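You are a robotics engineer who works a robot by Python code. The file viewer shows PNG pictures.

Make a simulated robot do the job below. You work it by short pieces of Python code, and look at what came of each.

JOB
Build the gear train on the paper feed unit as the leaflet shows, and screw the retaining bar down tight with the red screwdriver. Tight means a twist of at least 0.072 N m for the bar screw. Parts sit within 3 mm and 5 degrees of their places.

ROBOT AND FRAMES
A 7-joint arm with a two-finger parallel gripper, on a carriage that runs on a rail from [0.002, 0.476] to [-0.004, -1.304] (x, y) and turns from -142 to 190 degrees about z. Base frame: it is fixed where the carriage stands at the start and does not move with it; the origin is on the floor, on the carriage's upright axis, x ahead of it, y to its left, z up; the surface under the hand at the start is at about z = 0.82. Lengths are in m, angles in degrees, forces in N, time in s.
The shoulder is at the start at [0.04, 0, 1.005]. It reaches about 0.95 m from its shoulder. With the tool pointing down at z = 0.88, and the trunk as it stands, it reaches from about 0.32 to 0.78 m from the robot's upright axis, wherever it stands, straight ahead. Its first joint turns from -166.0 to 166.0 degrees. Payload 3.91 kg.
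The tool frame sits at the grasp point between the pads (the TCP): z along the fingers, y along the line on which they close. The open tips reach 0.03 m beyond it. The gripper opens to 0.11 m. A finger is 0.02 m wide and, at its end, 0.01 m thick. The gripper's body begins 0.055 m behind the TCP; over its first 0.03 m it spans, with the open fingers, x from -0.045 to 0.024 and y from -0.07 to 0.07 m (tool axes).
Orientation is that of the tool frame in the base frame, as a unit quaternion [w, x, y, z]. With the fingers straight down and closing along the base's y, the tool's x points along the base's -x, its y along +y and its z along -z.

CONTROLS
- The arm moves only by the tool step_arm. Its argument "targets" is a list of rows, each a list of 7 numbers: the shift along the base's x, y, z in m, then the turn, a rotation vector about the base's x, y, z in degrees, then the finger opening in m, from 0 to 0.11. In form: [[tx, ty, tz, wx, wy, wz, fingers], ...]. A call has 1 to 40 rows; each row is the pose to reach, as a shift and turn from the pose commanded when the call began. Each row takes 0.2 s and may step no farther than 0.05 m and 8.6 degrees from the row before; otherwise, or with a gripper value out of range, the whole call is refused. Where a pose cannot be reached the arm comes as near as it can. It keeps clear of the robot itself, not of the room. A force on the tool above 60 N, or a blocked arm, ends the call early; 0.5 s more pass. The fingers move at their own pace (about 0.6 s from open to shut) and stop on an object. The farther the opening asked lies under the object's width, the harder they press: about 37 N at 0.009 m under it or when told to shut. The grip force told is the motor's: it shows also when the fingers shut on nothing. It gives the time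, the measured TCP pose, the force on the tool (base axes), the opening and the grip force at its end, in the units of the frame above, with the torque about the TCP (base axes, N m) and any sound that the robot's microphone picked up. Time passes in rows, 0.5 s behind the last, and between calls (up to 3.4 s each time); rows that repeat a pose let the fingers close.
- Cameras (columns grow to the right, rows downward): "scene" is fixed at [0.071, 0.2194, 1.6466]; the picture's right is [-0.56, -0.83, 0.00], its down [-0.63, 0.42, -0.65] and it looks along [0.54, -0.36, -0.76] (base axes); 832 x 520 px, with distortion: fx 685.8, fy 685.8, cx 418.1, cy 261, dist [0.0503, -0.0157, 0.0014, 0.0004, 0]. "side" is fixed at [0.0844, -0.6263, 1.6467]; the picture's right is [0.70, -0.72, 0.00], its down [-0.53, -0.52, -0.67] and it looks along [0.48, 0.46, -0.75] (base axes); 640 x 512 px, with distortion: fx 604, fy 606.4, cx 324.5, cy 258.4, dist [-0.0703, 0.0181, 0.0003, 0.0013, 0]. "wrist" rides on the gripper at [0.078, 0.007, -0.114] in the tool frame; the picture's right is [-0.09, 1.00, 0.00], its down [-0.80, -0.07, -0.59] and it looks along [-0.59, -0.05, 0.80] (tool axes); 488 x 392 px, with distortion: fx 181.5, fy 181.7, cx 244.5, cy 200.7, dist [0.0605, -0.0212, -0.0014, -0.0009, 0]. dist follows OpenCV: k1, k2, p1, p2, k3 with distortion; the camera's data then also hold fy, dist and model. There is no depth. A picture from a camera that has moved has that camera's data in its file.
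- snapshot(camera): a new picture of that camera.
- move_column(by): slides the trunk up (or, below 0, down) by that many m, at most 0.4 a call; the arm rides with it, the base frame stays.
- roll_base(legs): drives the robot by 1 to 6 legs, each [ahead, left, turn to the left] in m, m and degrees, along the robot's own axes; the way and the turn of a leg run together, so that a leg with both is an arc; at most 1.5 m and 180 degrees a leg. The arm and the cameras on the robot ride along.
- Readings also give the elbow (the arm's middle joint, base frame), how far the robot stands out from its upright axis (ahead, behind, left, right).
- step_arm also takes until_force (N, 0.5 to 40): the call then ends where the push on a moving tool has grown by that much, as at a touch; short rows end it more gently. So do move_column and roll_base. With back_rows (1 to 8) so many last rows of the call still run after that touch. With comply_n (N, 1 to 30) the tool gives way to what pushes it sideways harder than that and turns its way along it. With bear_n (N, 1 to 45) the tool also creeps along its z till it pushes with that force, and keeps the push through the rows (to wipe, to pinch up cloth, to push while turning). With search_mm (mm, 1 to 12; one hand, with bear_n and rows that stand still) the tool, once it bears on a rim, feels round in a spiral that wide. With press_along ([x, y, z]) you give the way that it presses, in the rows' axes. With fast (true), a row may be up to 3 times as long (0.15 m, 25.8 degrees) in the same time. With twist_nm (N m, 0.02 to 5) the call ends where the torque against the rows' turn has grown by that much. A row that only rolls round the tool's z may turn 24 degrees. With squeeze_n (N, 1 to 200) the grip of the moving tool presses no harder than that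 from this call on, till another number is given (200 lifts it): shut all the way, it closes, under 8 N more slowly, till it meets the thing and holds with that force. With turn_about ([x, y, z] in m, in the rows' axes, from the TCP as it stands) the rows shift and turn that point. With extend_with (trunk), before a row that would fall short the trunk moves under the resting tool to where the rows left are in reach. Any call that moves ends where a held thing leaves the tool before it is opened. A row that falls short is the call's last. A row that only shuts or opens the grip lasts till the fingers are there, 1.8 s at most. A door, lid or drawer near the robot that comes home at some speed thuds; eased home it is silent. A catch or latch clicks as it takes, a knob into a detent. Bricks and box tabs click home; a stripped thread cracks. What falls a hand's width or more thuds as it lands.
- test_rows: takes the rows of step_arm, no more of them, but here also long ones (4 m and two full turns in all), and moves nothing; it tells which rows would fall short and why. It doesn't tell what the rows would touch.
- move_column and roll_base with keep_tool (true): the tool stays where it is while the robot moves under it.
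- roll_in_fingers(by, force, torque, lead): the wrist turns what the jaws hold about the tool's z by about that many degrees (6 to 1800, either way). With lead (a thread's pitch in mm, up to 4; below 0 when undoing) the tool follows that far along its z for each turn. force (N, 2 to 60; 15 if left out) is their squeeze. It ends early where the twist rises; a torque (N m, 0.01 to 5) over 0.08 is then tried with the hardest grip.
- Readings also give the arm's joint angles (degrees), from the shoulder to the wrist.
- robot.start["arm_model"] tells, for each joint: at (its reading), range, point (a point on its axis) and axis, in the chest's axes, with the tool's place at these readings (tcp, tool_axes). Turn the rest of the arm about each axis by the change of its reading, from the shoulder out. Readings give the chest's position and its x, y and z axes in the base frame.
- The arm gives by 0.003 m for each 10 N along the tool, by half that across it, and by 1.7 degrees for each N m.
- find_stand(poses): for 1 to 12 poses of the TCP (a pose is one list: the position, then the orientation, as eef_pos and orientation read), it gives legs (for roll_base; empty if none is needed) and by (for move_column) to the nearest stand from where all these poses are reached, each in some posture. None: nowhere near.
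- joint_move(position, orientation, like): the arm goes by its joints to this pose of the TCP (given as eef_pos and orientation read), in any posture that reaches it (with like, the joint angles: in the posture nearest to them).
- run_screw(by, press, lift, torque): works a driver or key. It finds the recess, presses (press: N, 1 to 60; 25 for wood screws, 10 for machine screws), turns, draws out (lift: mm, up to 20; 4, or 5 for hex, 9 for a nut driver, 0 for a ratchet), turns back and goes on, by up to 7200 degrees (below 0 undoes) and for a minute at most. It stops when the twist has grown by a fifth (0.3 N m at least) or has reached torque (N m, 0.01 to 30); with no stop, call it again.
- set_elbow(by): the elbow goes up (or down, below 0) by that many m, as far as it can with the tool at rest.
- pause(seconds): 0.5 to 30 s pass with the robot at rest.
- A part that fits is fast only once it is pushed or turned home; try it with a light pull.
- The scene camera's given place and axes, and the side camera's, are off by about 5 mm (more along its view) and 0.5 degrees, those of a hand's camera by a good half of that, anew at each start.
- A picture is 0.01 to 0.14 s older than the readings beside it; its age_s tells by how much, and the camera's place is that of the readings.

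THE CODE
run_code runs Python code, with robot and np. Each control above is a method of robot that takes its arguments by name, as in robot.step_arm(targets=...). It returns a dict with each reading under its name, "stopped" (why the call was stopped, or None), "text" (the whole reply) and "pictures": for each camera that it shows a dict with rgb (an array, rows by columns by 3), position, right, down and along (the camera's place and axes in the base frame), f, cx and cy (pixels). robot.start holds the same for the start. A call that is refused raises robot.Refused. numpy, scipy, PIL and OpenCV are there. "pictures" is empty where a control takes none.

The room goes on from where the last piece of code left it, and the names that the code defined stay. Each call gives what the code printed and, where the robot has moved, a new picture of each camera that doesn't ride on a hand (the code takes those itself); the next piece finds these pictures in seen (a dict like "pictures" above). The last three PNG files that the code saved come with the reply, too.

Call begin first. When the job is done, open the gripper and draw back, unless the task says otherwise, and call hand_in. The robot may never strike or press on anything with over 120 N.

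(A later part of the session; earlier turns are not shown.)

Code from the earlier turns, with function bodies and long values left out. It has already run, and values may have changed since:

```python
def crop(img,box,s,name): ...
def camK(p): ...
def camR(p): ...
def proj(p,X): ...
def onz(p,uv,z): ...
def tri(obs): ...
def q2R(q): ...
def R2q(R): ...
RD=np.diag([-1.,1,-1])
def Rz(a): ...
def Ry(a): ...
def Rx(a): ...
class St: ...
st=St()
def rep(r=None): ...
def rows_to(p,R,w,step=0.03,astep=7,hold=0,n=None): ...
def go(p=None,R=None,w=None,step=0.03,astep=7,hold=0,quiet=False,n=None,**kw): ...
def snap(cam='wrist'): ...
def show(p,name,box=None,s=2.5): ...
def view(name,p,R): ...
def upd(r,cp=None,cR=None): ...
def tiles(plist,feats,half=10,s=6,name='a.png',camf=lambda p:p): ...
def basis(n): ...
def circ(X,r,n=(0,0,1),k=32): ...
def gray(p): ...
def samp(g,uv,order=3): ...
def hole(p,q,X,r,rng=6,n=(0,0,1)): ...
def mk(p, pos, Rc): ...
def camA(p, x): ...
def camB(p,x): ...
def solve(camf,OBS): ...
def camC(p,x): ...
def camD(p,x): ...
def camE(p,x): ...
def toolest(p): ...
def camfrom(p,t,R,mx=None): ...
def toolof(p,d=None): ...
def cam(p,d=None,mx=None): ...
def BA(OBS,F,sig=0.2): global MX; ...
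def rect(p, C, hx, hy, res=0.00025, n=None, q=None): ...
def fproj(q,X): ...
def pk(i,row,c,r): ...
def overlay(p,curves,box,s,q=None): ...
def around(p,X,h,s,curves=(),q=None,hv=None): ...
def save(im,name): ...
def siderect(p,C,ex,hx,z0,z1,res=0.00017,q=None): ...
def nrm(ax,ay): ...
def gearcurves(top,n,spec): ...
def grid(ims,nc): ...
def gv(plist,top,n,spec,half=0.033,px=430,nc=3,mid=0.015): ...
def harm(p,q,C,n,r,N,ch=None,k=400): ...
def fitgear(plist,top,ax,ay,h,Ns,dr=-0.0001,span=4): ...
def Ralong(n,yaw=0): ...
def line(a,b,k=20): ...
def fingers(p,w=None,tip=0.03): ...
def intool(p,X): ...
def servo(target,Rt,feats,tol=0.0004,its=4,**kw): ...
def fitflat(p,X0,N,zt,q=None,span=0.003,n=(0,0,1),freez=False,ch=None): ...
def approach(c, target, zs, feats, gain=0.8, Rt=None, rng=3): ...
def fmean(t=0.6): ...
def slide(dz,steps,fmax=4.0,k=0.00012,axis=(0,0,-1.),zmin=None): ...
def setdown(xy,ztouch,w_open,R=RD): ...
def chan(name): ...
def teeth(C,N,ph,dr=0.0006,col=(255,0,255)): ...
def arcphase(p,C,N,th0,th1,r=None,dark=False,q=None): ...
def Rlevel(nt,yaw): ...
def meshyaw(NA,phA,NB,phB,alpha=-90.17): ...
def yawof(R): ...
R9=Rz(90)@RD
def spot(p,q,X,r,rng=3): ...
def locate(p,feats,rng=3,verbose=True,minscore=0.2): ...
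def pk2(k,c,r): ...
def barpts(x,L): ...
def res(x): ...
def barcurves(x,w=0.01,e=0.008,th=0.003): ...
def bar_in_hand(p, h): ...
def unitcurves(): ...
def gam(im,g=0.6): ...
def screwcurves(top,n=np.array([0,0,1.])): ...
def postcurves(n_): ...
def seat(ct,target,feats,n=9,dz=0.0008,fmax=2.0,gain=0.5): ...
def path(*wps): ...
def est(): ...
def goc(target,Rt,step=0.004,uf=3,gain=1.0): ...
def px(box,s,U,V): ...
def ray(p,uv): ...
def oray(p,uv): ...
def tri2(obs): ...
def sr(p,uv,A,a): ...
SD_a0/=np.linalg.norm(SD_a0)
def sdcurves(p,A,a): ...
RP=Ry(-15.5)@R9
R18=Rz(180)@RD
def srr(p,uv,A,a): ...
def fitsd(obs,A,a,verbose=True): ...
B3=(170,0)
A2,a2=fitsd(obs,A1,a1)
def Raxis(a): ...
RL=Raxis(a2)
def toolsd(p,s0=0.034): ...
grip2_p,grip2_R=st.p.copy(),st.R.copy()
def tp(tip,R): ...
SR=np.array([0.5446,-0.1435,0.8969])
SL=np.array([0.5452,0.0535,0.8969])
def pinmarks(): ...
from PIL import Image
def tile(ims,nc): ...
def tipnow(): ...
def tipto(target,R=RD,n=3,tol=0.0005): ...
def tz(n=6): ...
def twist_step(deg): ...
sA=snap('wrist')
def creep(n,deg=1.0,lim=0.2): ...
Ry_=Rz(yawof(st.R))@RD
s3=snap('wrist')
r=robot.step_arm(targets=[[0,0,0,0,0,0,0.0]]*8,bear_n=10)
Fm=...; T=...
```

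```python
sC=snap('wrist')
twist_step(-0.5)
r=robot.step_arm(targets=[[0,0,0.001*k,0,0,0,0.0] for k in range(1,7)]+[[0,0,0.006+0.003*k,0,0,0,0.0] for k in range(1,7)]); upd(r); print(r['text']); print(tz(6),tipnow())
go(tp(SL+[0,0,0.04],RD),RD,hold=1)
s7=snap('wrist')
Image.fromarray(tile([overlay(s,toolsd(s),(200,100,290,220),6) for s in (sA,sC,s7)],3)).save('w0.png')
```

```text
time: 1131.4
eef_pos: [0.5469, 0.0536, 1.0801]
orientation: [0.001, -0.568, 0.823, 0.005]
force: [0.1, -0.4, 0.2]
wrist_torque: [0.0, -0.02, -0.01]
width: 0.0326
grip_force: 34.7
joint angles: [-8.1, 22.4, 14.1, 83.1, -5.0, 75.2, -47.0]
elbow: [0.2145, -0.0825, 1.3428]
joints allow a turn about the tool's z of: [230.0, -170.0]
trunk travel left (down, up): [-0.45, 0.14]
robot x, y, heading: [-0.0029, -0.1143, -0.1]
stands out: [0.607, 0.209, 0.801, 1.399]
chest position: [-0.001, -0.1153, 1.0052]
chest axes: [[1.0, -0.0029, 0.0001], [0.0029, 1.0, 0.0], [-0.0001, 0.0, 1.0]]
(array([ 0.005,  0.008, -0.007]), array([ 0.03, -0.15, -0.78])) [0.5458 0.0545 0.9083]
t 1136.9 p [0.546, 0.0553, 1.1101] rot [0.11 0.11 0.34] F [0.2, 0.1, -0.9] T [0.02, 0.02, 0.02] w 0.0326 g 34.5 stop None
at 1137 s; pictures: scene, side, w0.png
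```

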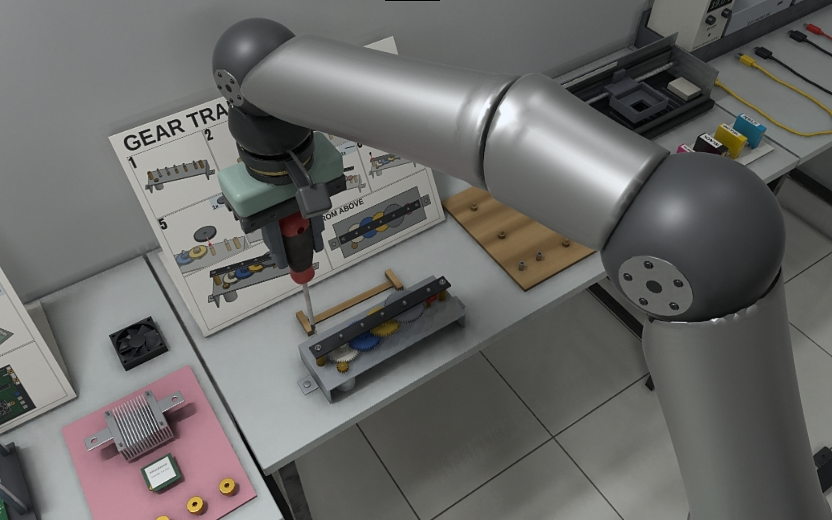

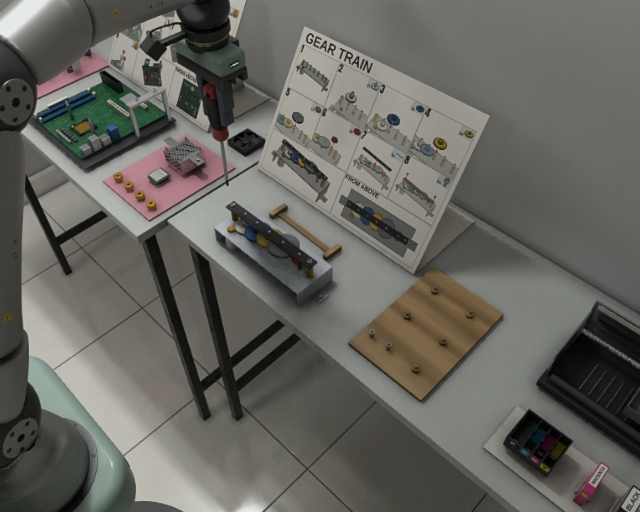

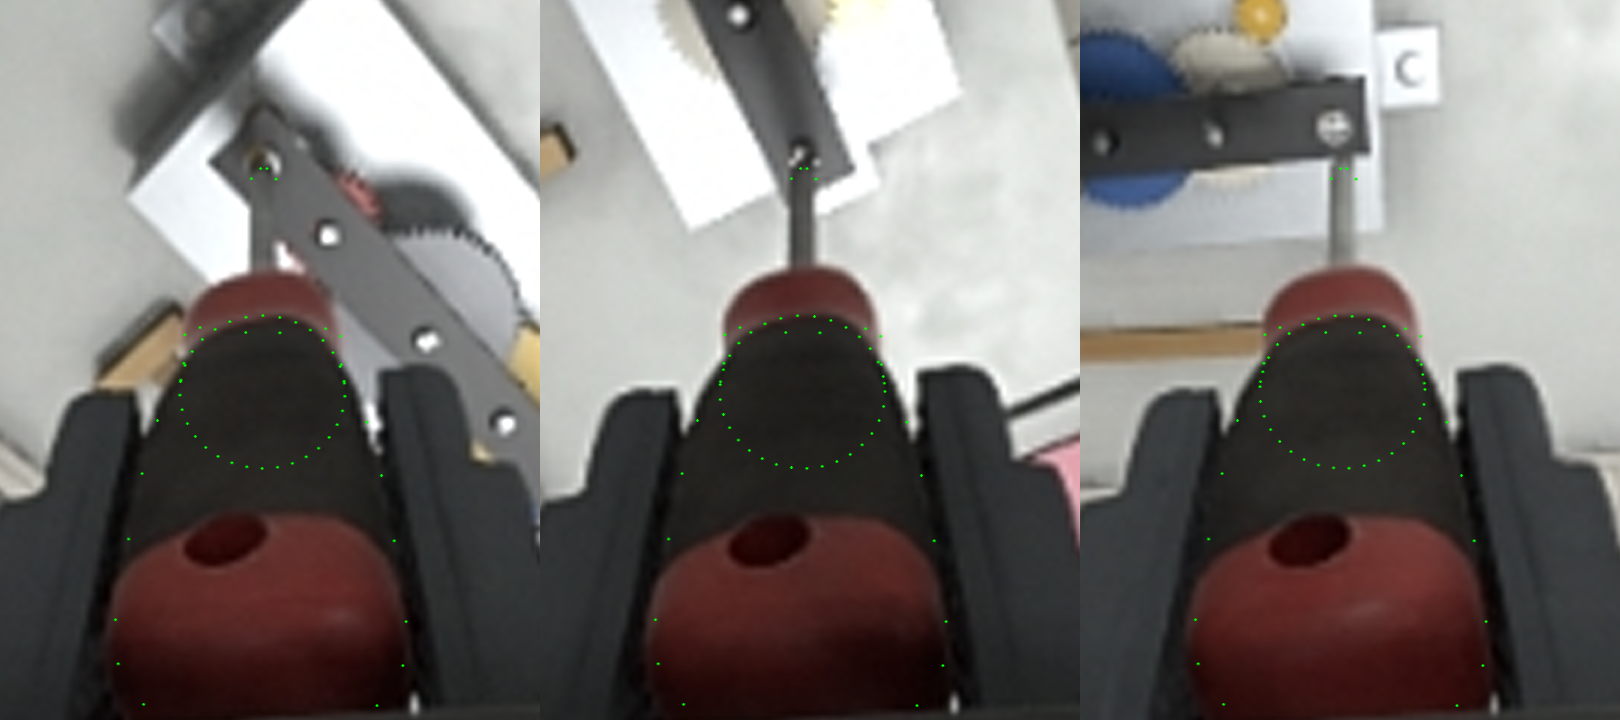

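```python
go(tp((0.55,0.05,0.96),RD),RD,step=0.02)
go(tp((0.55,-0.28,0.96),RD),RD,step=0.03)
r=robot.roll_base(legs=[[0,-0.42,0]],keep_tool=True); upd(r); rep(r); print(r['robot x, y, heading'],r['joint angles'])
seq=[(tp((0.55,-0.28,0.96),R9),R9)]
for ph,tip in ((0,(0.55,-0.28,0.96)),(25,(0.59,-0.28,0.96)),(50,(0.63,-0.27,0.96)),(70,(0.66,-0.26,0.955))):
    R=Ry(-ph)@R18; seq.append((tp(tip,R),R))
seq+= [(grip2_p+np.array([0,0,0.11]),RL),(grip2_p+np.array([0,0,0.03]),RL)]
t=robot.test_rows(targets=path(*seq,(grip2_p,RL)))['text']; print(t[:500])
if t.startswith('every'):
    for p_,R_ in seq:
        go(p_,R_,step=0.02,astep=6); print(st.last['joint angles'])
```

```text
t 1137.8 p [0.5478, 0.0504, 1.1338] rot [0.11 0.23 0.34] F [-0.6, -0.6, -1.1] T [-0.01, 0.03, 0.0] w 0.0326 g 34.5 stop None 
t 1140.4 p [0.5499, -0.2792, 1.1303] rot [0.11 0.23 0.  ] F [0.0, 0.2, -1.1] T [-0.03, -0.01, -0.01] w 0.0326 g 34.4 stop None 
t 1149.2 p [0.5512, -0.2772, 1.1295] rot [ 0.    0.11 -0.23] F [0.2, -0.5, -1.1] T [0.02, -0.05, 0.01] w 0.0326 g 34.1 stop None 
[-0.002, -0.5291, -0.6] [-23.7, 28.0, 4.9, 66.1, -2.1, 86.2, 28.0]
would fall short: row 6, 7, 8 (row 6: the arm would meet the robot's body; short by 0.008 m and 36.0 degrees; another posture of the arm reaches the last pose; with extend_with the robot looks for a place from which the rows are in reach)
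at 1149 s; pictures: scene, side
```

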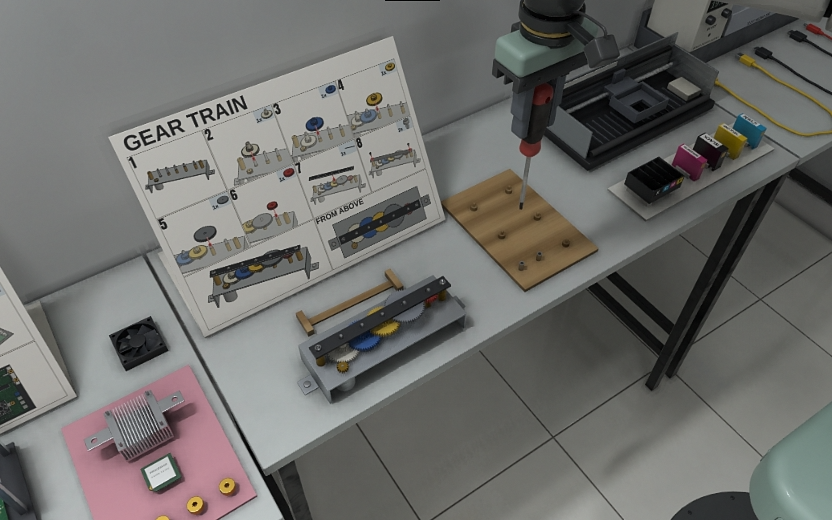

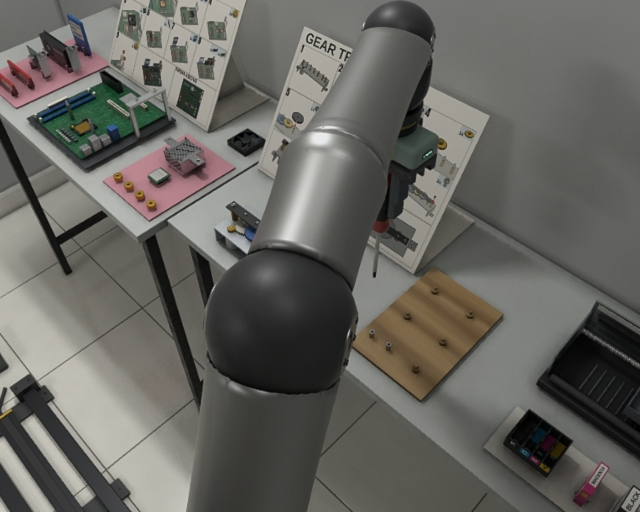

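```python
for p_,R_ in seq[:2]:
    go(p_,R_,step=0.02,astep=6); print(st.last['joint angles'])
t=robot.test_rows(targets=path(*seq[2:],(grip2_p,RL)))['text']; print(t[:500])
if t.startswith('every'):
    for p_,R_ in seq[2:]:
        go(p_,R_,step=0.02,astep=6); print(st.last['joint angles'])
        if np.linalg.norm(st.p-p_)>0.01: break
```

```text
t 1153.0 p [0.5506, -0.2815, 1.1323] rot [ 0.13  0.38 89.68] F [0.5, 1.4, -0.4] T [-0.01, 0.0, -0.01] w 0.0326 g 34.8 stop None 
[-13.8, 28.7, 21.1, 66.3, -10.1, 87.0, -57.2]
t 1156.5 p [0.5495, -0.2809, 1.1319] rot [ -0.18   0.18 179.66] F [-0.4, 0.1, 0.0] T [0.0, -0.04, 0.02] w 0.0326 g 34.3 stop None 
[-4.2, 31.1, 38.1, 66.9, -18.9, 87.7, -141.4]
every row is in reach
t 1158.1 p [0.5179, -0.2822, 1.1161] rot [  38.66    0.18 -175.68] F [-0.4, 0.1, -1.2] T [-0.04, 0.02, 0.02] w 0.0326 g 34.5 stop None 
[-1.5, 13.3, 37.2, 95.7, -27.1, 55.6, -132.1]
t 1159.6 p [0.4984, -0.2712, 1.0704] rot [  76.25   -0.18 -162.93] F [0.2, 0.7, -0.8] T [-0.01, 0.05, 0.02] w 0.0323 g 34.6 stop None 
[-13.1, 7.8, 30.1, 118.2, -73.0, 35.9, -83.5]
t 1160.9 p [0.4996, -0.2611, 1.0143] rot [-103.45    0.    147.16] F [0.9, -0.3, -1.7] T [-0.04, 0.04, -0.02] w 0.0323 g 34.8 stop None 
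[-20.7, 18.5, 28.0, 128.7, -118.5, 56.1, -37.0]
t 1162.1 p [0.4984, -0.2246, 0.9458] rot [-120.69    6.66  126.65] F [0.7, -0.4, -0.9] T [-0.02, 0.09, -0.02] w 0.0323 g 34.5 stop None 
[-32.6, 40.2, 23.4, 122.8, -124.7, 88.6, -24.0]
t 1163.5 p [0.5006, -0.2262, 0.8639] rot [-120.41    7.01  126.89] F [-0.1, 0.1, -0.1] T [0.01, 0.09, -0.01] w 0.0323 g 34.6 stop None 
[-34.2, 52.4, 20.6, 119.5, -128.4, 93.8, -17.6]
at 1163 s; pictures: scene, side
```

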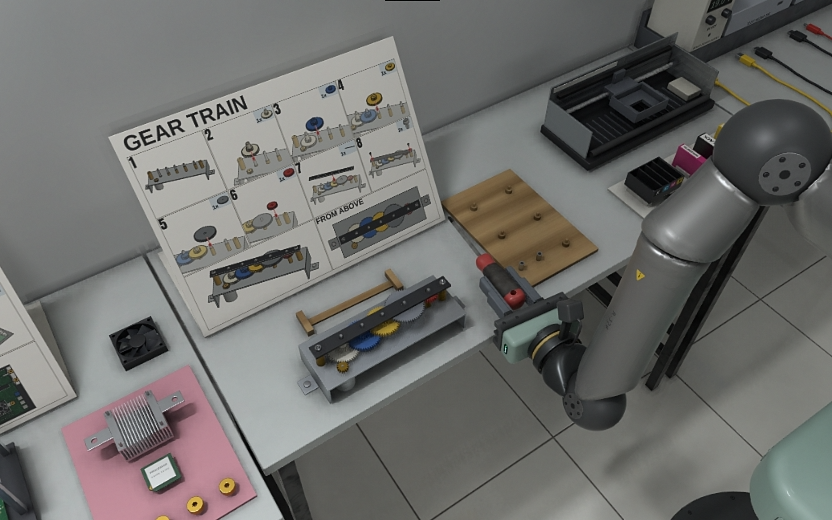

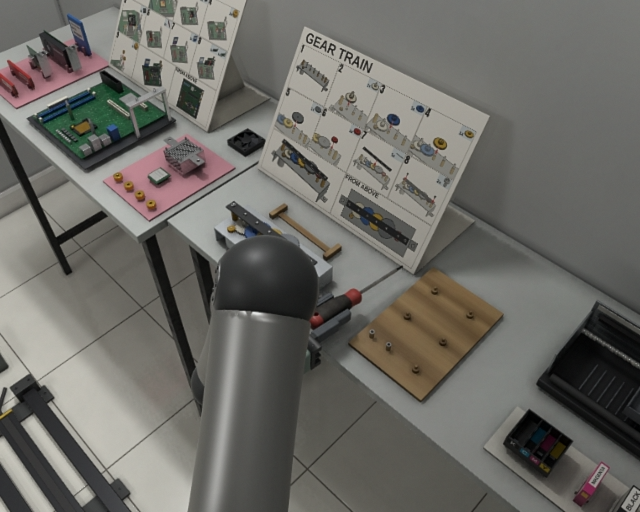

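```python
go(grip2_p+np.array([0,0.001,0.006]),RL,step=0.005,hold=2,until_force=3)
go(grip2_p+np.array([0,0.001,-0.002]),RL,step=0.0006,hold=1,until_force=2)
print(fmean(),st.last['wrist_torque'],st.p)
x1=snap('wrist'); save(overlay(x1,toolsd(x1),(190,110,300,230),6),'w0.png')
```

```text
t 1165.1 p [0.5004, -0.2245, 0.841] rot [-120.59    6.66  126.9 ] F [0.3, 0.5, -1.4] T [-0.02, 0.06, 0.0] w 0.0323 g 34.5 stop None 
t 1168.5 p [0.4998, -0.2254, 0.834] rot [-120.49    6.84  126.98] F [0.5, 0.0, -0.2] T [0.02, 0.02, 0.01] w 0.0323 g 34.1 stop stopped in row 15: the force on the tool changed by as much as was asked; the commanded pose now lies on the row's line, as far along as the tool got 
[-0.3  0.5 -0.3] [0.01, 0.04, 0.01] [ 0.4998 -0.2254  0.834 ]
at 1169 s; pictures: scene, side, w0.png
```

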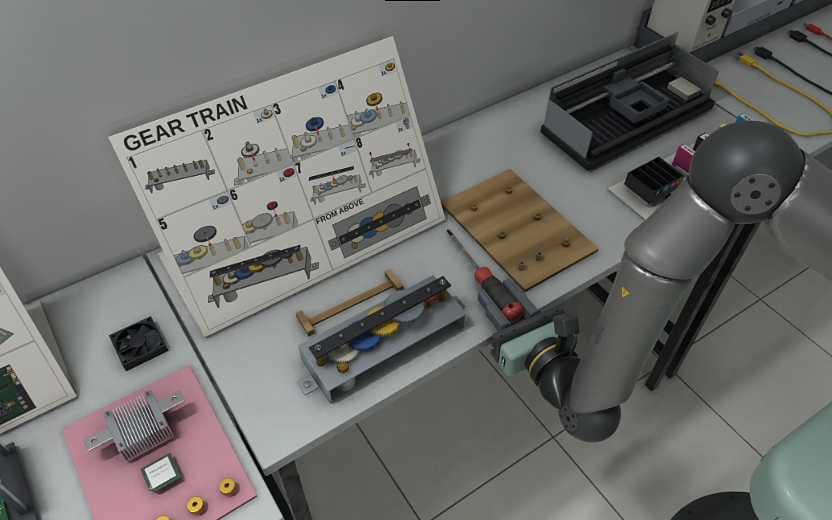

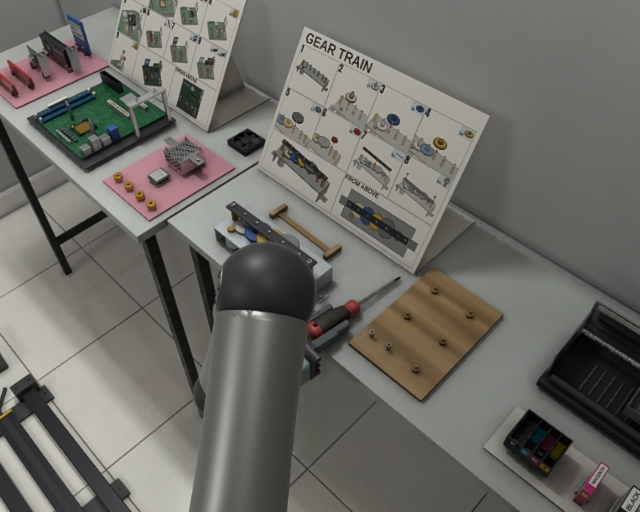

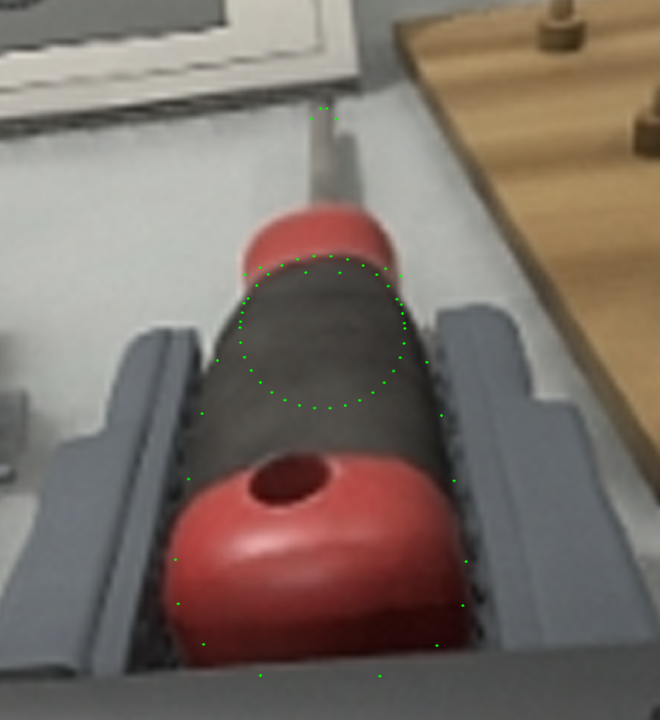

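```python
A3=st.p-0.034*st.R[:,2]; a3=st.R[:,2].copy()
go(w=0.044,hold=5); x2=snap('wrist'); fmean(2.0); x3=snap('wrist')
Image.fromarray(tile([overlay(s,sdcurves(s,A3,a3),(190,110,300,230),6) for s in (x2,x3)],2)).save('w0.png')
```

```text
t 1170.7 p [0.4998, -0.2254, 0.834] rot [-120.49    6.84  126.98] F [0.4, -0.1, -0.8] T [0.0, -0.02, 0.01] w 0.0447 g 0.0 stop None
at 1173 s; pictures: scene, side, w0.png
```

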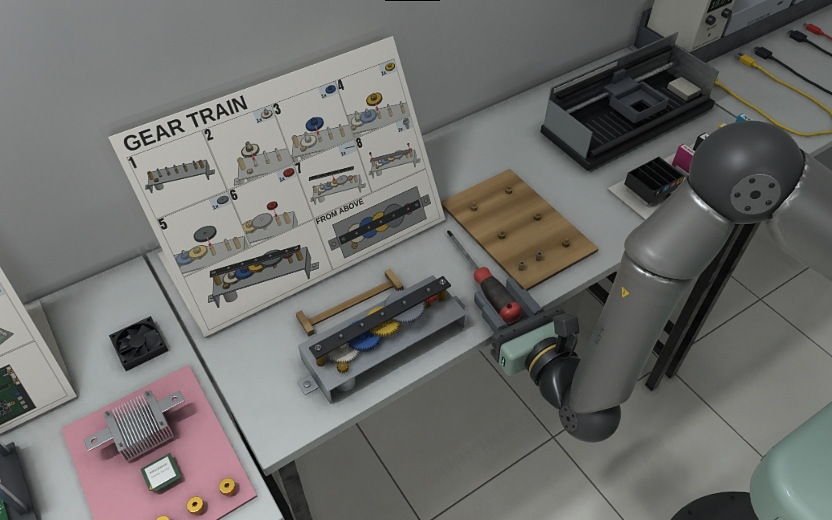

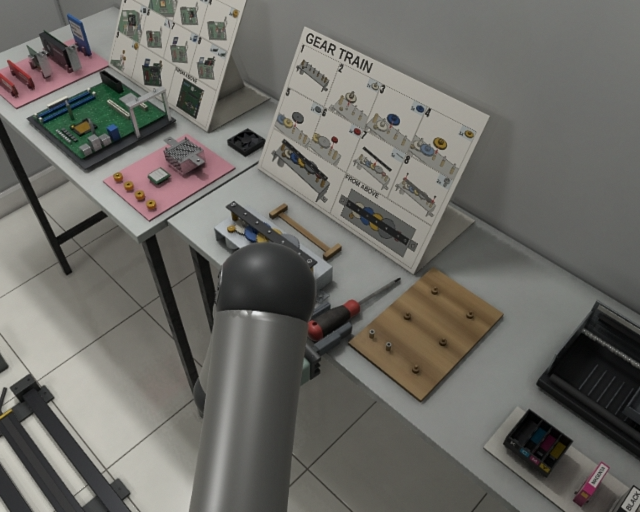

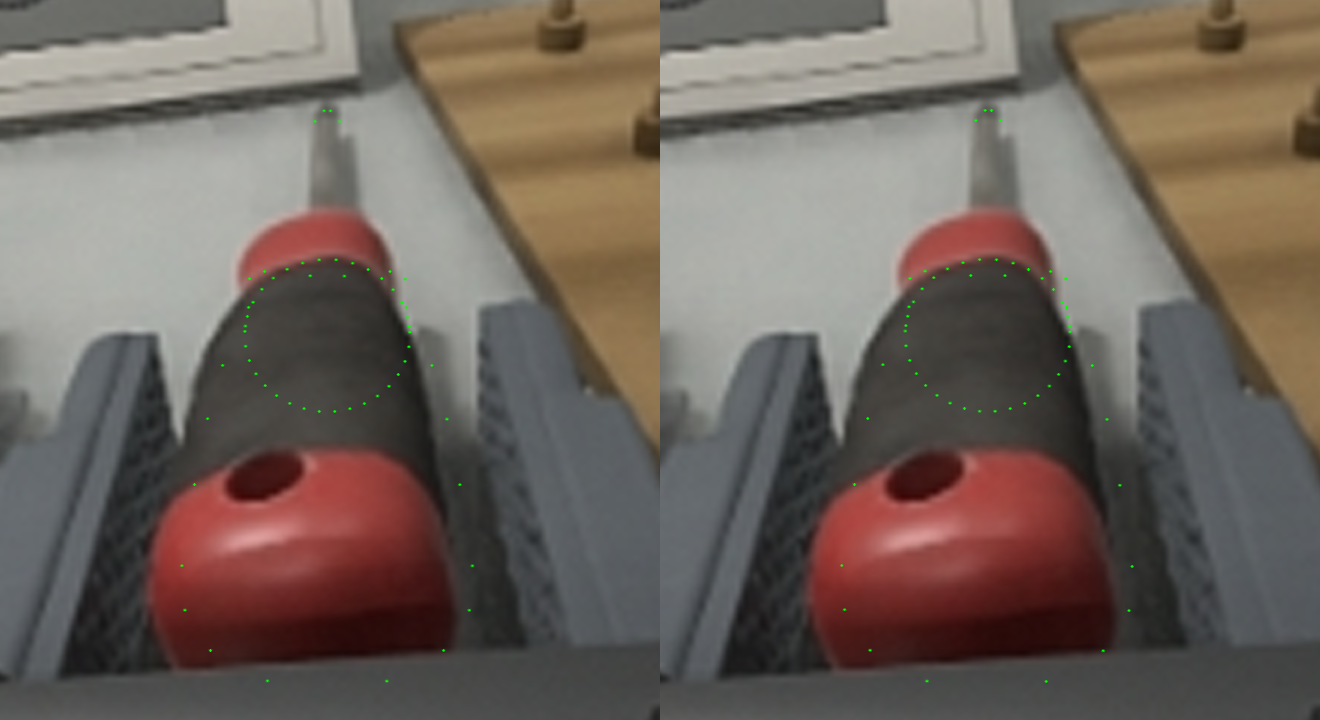

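```python
go(w=0.058,hold=3)
go(st.cp-0.05*RL[:,2]+np.array([0,0,0.002]),step=0.008,hold=0,until_force=3)
go(st.cp+np.array([0,0,0.07]),step=0.015)
go(np.array([0.47,-0.22,0.94]),Ry(-45)@R18,step=0.015,astep=5)
go(np.array([0.51,-0.22,0.97]),R18,step=0.015,astep=6)
go(np.array([0.53,-0.20,0.98]),R9,step=0.015,astep=8)
go(np.array([0.54,-0.18,0.98]),RD,w=0.10,step=0.015,astep=8)
print(st.last['joint angles'])
RV=Ry(-60)@RD
print(robot.test_rows(targets=path((np.array([0.59,-0.135,0.99]),RV),(np.array([0.60,-0.135,0.94]),RV),(np.array([0.60,0.045,0.94]),RV)))['text'][:400])
```

```text
t 1173.9 p [0.4998, -0.2254, 0.834] rot [-120.49    6.66  127.16] F [-0.6, -0.7, -0.5] T [-0.01, -0.01, -0.03] w 0.0587 g 0.1 stop None 
t 1176.5 p [0.45, -0.2168, 0.8376] rot [-120.49    6.84  126.98] F [0.1, -0.2, -0.3] T [0.01, -0.03, 0.03] w 0.0587 g 0.1 stop None 
t 1177.9 p [0.4485, -0.2185, 0.9078] rot [-120.57    6.84  127.06] F [0.3, -0.1, 0.5] T [0.02, 0.0, 0.02] w 0.0587 g 0.0 stop None 
t 1180.2 p [0.4707, -0.2191, 0.9401] rot [  69.1    -0.   -166.09] F [0.6, 0.0, -0.3] T [0.02, 0.01, -0.01] w 0.0587 g 0.1 stop None 
t 1182.3 p [0.5094, -0.2193, 0.9716] rot [  -0.      0.54 -179.88] F [0.2, -0.3, -0.2] T [0.01, 0.02, -0.01] w 0.0587 g 0.1 stop None 
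t 1185.2 p [0.5316, -0.1986, 0.9793] rot [ 0.    0.25 89.84] F [0.3, 1.3, 0.1] T [0.02, 0.0, -0.02] w 0.0587 g 0.1 stop None 
t 1188.0 p [0.5398, -0.1794, 0.9815] rot [0.   0.23 0.  ] F [0.7, 0.2, 0.2] T [0.02, 0.01, 0.02] w 0.1001 g 0.1 stop None 
[-26.9, 38.9, 14.3, 72.9, -9.4, 69.5, 41.0]
every row is in reach
at 1188 s; pictures: scene, side
```

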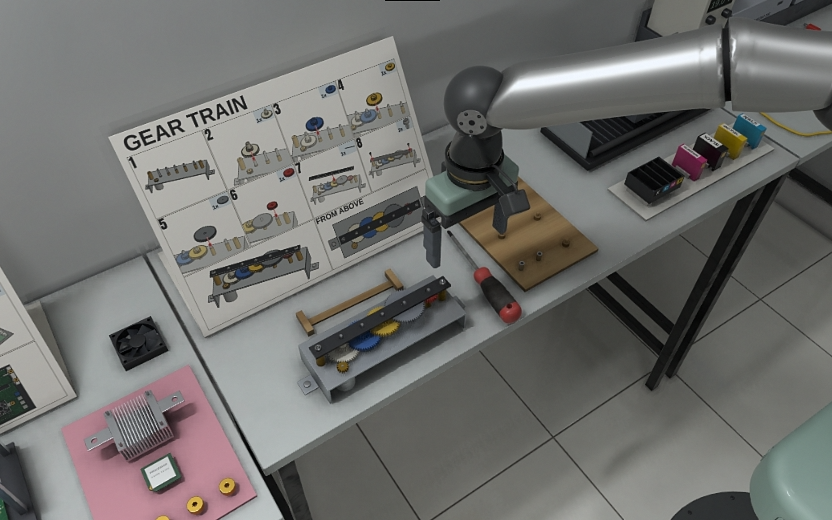

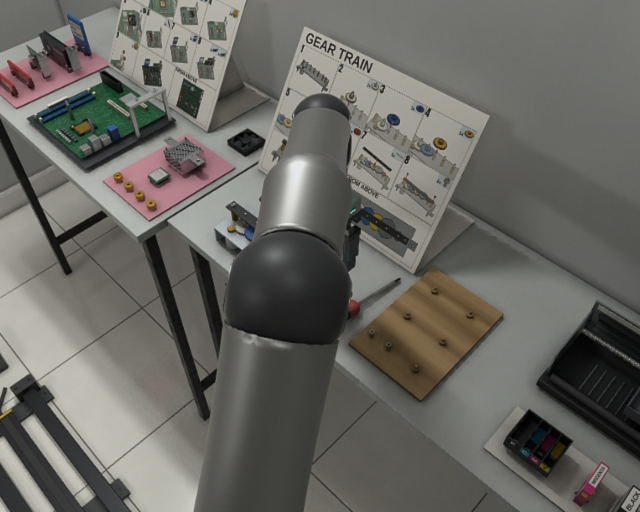

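```python
go(np.array([0.59,-0.135,0.99]),RV,step=0.015,astep=6)
go(np.array([0.595,-0.135,0.94]),RV,step=0.008,hold=2,until_force=3)
y1=snap('wrist')
go(np.array([0.595,-0.045,0.94]),RV,step=0.02,hold=2)
y2=snap('wrist')
go(np.array([0.595,0.045,0.94]),RV,step=0.02,hold=2)
y3=snap('wrist')
go(np.array([0.59,0.045,0.99]),RV,step=0.015)
show(y1,'w0.png',(140,20,440,220),4); show(y2,'w1.png',(0,20,488,230),3); show(y3,'w2.png',(60,20,360,220),4)
```

```text
t 1190.4 p [0.5898, -0.134, 0.9911] rot [  0.36 -59.75   0.12] F [-0.3, -0.4, 0.7] T [-0.01, -0.04, 0.01] w 0.1001 g 0.0 stop None 
t 1193.0 p [0.5927, -0.1335, 0.9396] rot [  0.   -60.16   0.12] F [-0.1, 0.1, -0.3] T [0.0, -0.03, -0.01] w 0.1001 g 0.1 stop None 
t 1194.7 p [0.5961, -0.0436, 0.9398] rot [  0.   -60.16   0.12] F [0.0, 0.1, 0.6] T [0.03, -0.02, -0.02] w 0.1001 g 0.0 stop None 
t 1197.0 p [0.594, 0.0484, 0.943] rot [  0.   -60.16   0.24] F [0.1, 0.3, -0.8] T [-0.01, -0.01, 0.02] w 0.1001 g 0.0 stop None 
t 1198.2 p [0.5889, 0.0471, 0.9895] rot [  0.   -60.16   0.12] F [0.2, 0.0, -0.2] T [-0.03, -0.03, 0.02] w 0.1001 g 0.2 stop None
at 1198 s; pictures: scene, side, w0.png, w1.png, w2.png
```

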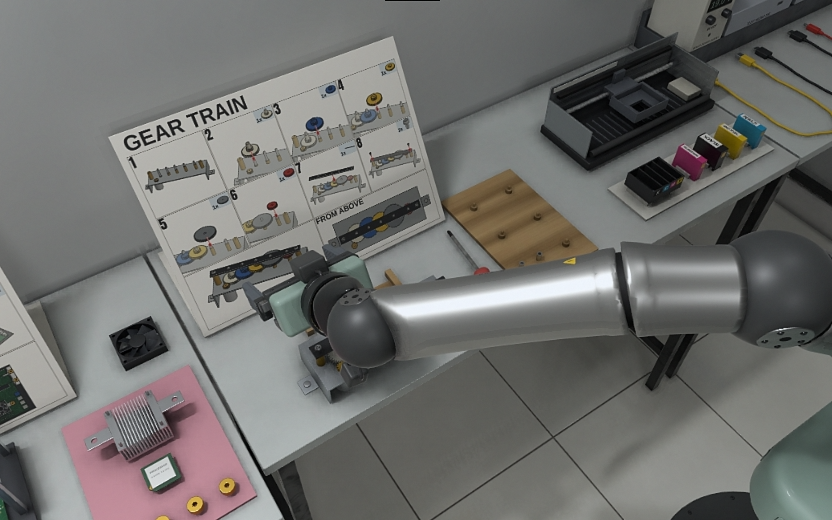

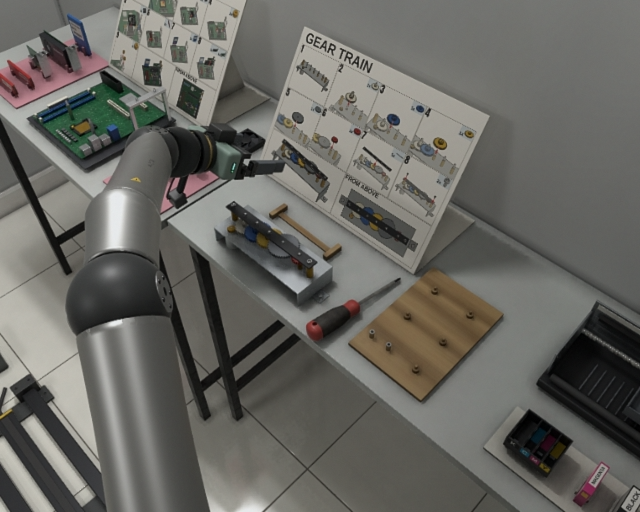

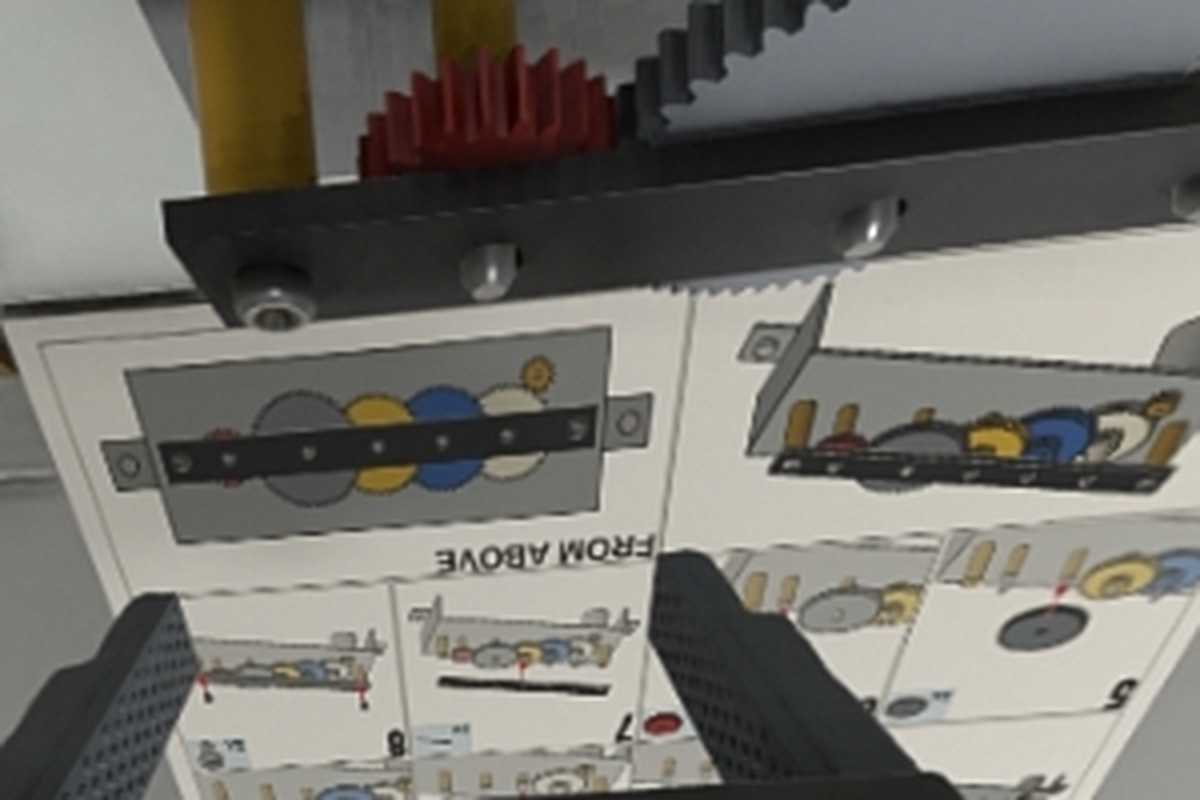

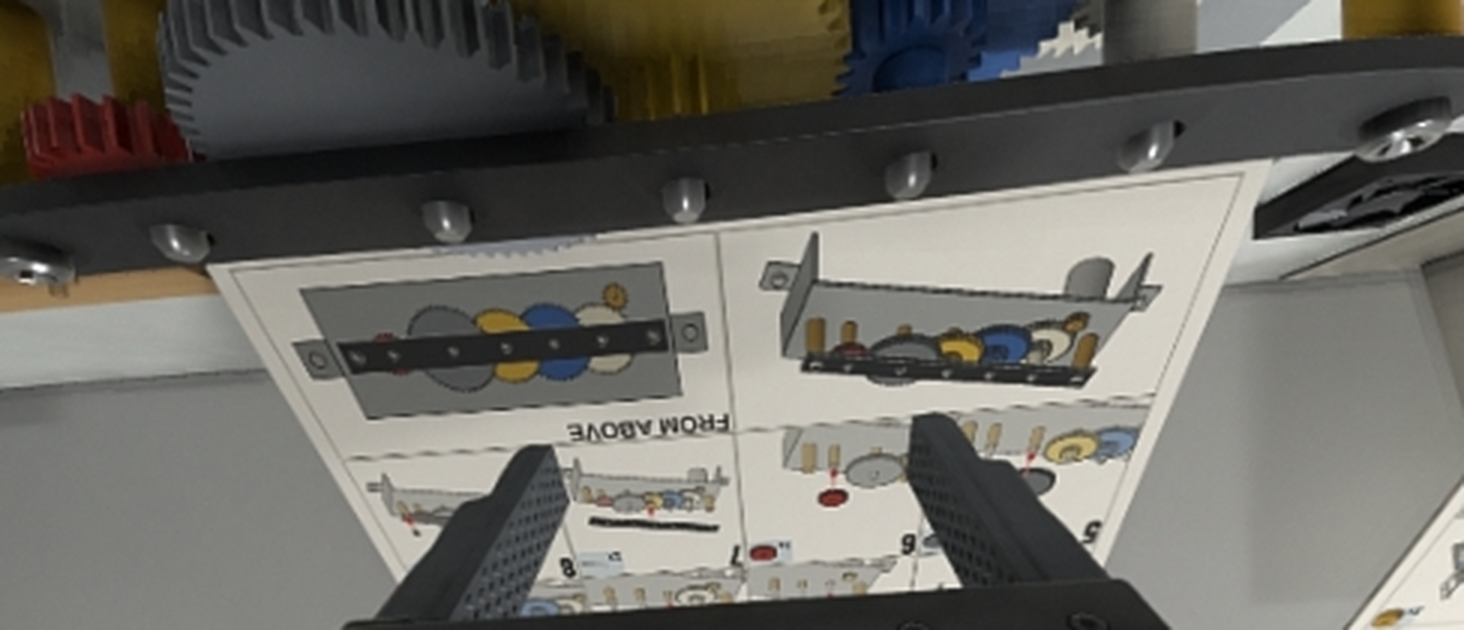

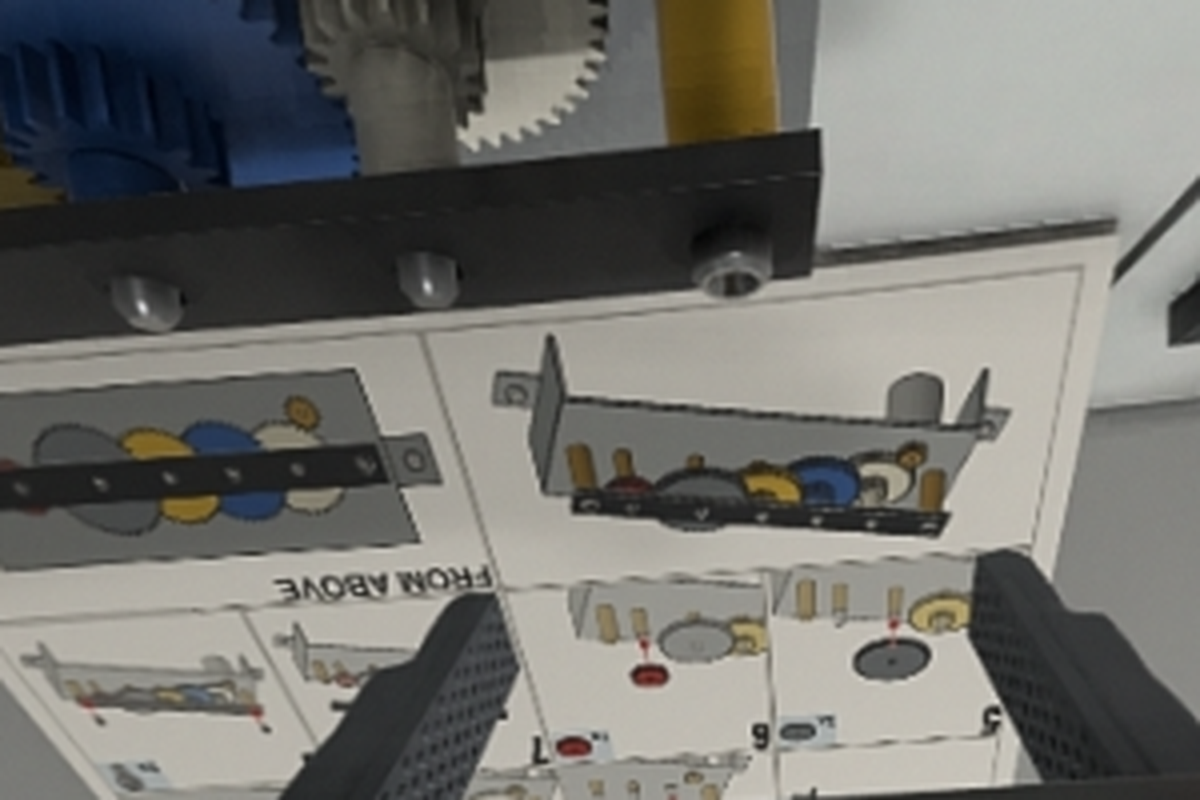

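```python
def onx(p,uv,x):
    o,d=oray(p,uv); return o+d*(x-o[0])/d[0]
print('R head',onx(y1,px((140,20),4,274,318),0.5446),'pin5',onx(y1,px((140,20),4,490,292),0.5447))
print('L head',onx(y3,px((60,20),4,731,283),0.5452),'pin1',onx(y3,px((60,20),4,429,300),0.5451))
print('tri R',tri2([(y1,px((140,20),4,274,318)),(y2,px((0,20),3,28,272))]),'tri L',tri2([(y3,px((60,20),4,731,283)),(y2,px((0,20),3,1398,142))]))
ims=[]
for p_,S,box in ((y1,SR,(185,65,235,110)),(y3,SL,(218,55,268,100))):
    ims.append(np.rot90(gam(np.array(overlay(p_,[circ(np.array([S[0],S[1],0.8902]),0.0044,k=16)],box,14)),0.6),2))
Image.fromarray(tile(ims,2)).save('w0.png')
```

```text
R head [ 0.5446 -0.1446  0.8933] pin5 [ 0.5447 -0.1199  0.8927]
L head [0.5452 0.0533 0.8935] pin1 [0.5451 0.0192 0.8926]
tri R (array([ 0.5464, -0.145 ,  0.8924]), [np.float64(0.13), np.float64(0.13)]) tri L (array([0.5459, 0.0533, 0.8931]), [np.float64(0.11), np.float64(0.11)])
at 1198 s; pictures: w0.png
```

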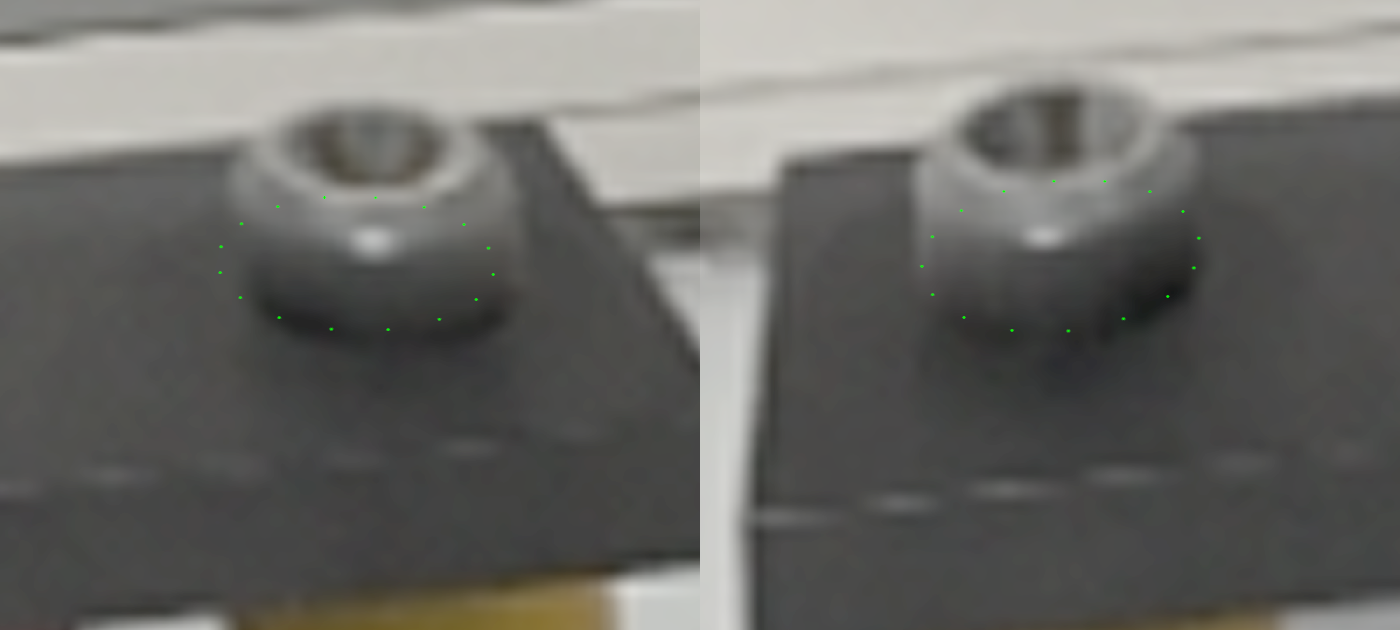

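```python
go(np.array([0.56,-0.10,1.0]),Ry(-30)@RD,step=0.02,astep=6)
go(np.array([0.54,-0.20,0.98]),RD,step=0.02,astep=6)
go(np.array([0.54,-0.22,0.98]),R9,step=0.02,astep=8)
go(np.array([0.54,-0.23,0.97]),R18,step=0.02,astep=8)
go(np.array([0.545,-0.235,0.915]),R18,w=0.07,step=0.01,hold=3,until_force=3)
z1=snap('wrist'); save(overlay(z1,sdcurves(z1,A2,a2),(170,0,320,230),4),'w0.png')
```

```text
t 1200.2 p [0.5603, -0.0995, 1.0005] rot [  0.   -29.8    0.23] F [0.1, 0.2, -0.1] T [0.0, 0.01, 0.0] w 0.1001 g 0.0 stop None 
t 1201.8 p [0.5406, -0.1989, 0.9795] rot [0.34 0.11 0.23] F [0.1, 0.2, -0.5] T [0.03, 0.01, -0.05] w 0.1001 g 0.1 stop None 
t 1204.6 p [0.5393, -0.2172, 0.9813] rot [-0.13 -0.13 90.16] F [0.2, -0.4, 0.7] T [-0.03, 0.03, -0.03] w 0.1001 g 0.0 stop None 
t 1207.4 p [0.5396, -0.2284, 0.9703] rot [  -0.     -0.   -179.77] F [0.3, -0.1, 0.3] T [0.0, 0.02, 0.0] w 0.1001 g 0.0 stop None 
t 1210.3 p [0.5448, -0.2341, 0.915] rot [  -0.     -0.   -179.77] F [-0.7, -0.2, 0.7] T [0.03, 0.0, 0.01] w 0.0699 g 0.0 stop None
at 1210 s; pictures: scene, side, w0.png
```

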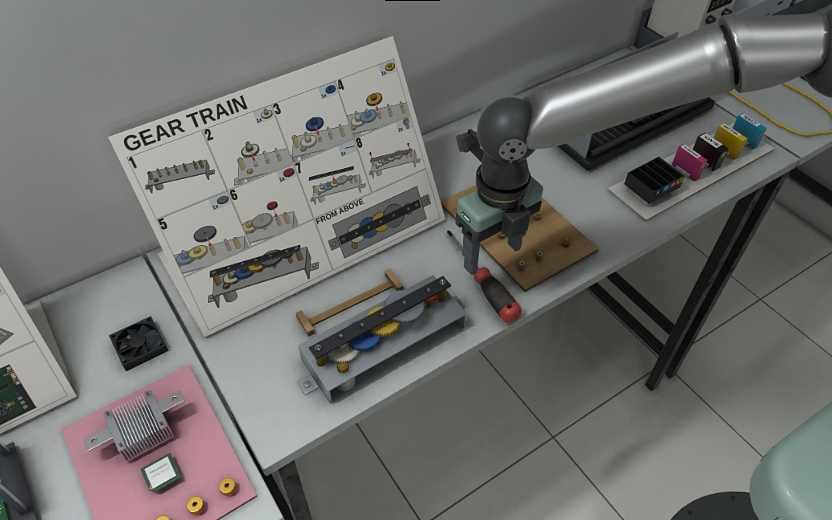

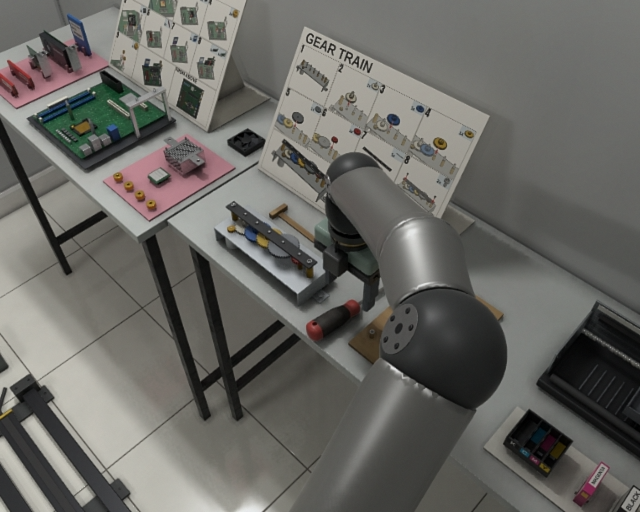

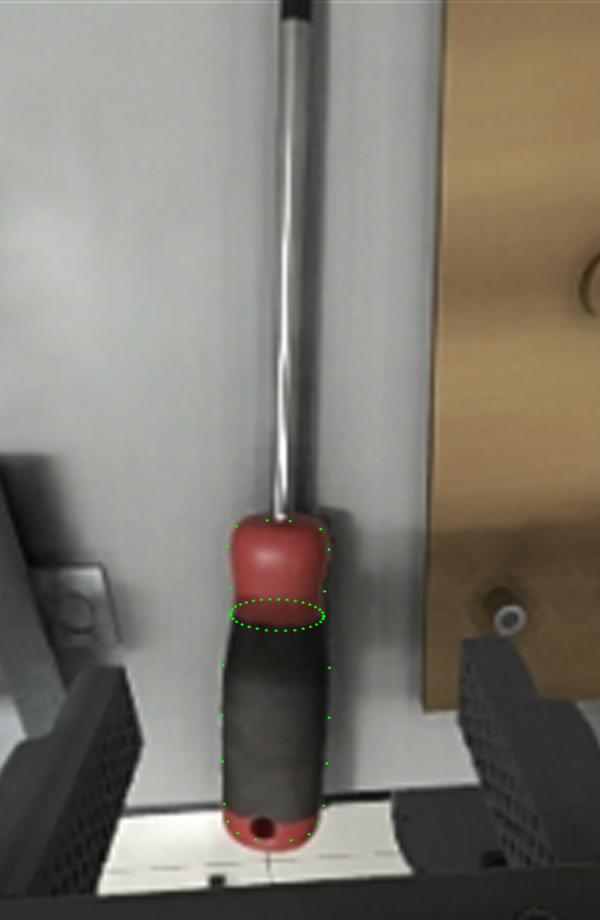

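```python
print(srr(z1,px(B3,4,296,20),A2,a2),srr(z1,px(B3,4,281,515),A2,a2),srr(z1,px(B3,4,272,800),A2,a2))
A4=A2+np.array([0.0003,0.0004,0]); yaw4=np.degrees(np.arctan2(a2[1],a2[0]))-0.6
a4=Rz(-0.6)@a2
dy=yaw4-np.degrees(np.arctan2(SD_a0[1],SD_a0[0])); print(dy)
RG=Rz(dy)@RP
G4=A4+0.052*a4; tcpG=G4-0.0235*RG[:,2]; print(G4,tcpG,RG[:,2])
print(robot.test_rows(targets=path((tcpG-0.035*RG[:,2],RG),(tcpG+0.002*RG[:,2],RG)))['text'][:300])
go(tcpG-0.034*RG[:,2],RG,w=0.043,step=0.008,astep=4,hold=4)
z2=snap('wrist'); print(intool(z2,G4)); save(overlay(z2,sdcurves(z2,A4,a4),(170,0,320,230),4),'w0.png')
```

```text
(np.float64(0.19067802168756218), np.float64(-0.001545397117334835)) (np.float64(0.1043262337801225), np.float64(-0.0001607435961950988)) (np.float64(0.016592682373181105), np.float64(0.0011963589197577877))
82.60558956951881
[ 0.517  -0.2257  0.8354] [ 0.5162 -0.2319  0.8581] [ 0.0344  0.265  -0.9636]
every row is in reach
t 1212.2 p [0.516, -0.2377, 0.892] rot [ -1.56 -22.83 171.02] F [-0.2, 0.2, -0.7] T [-0.01, 0.0, -0.02] w 0.0429 g 0.0 stop None 
[-0.0006  0.0037  0.0576]
at 1212 s; pictures: scene, side, w0.png
```

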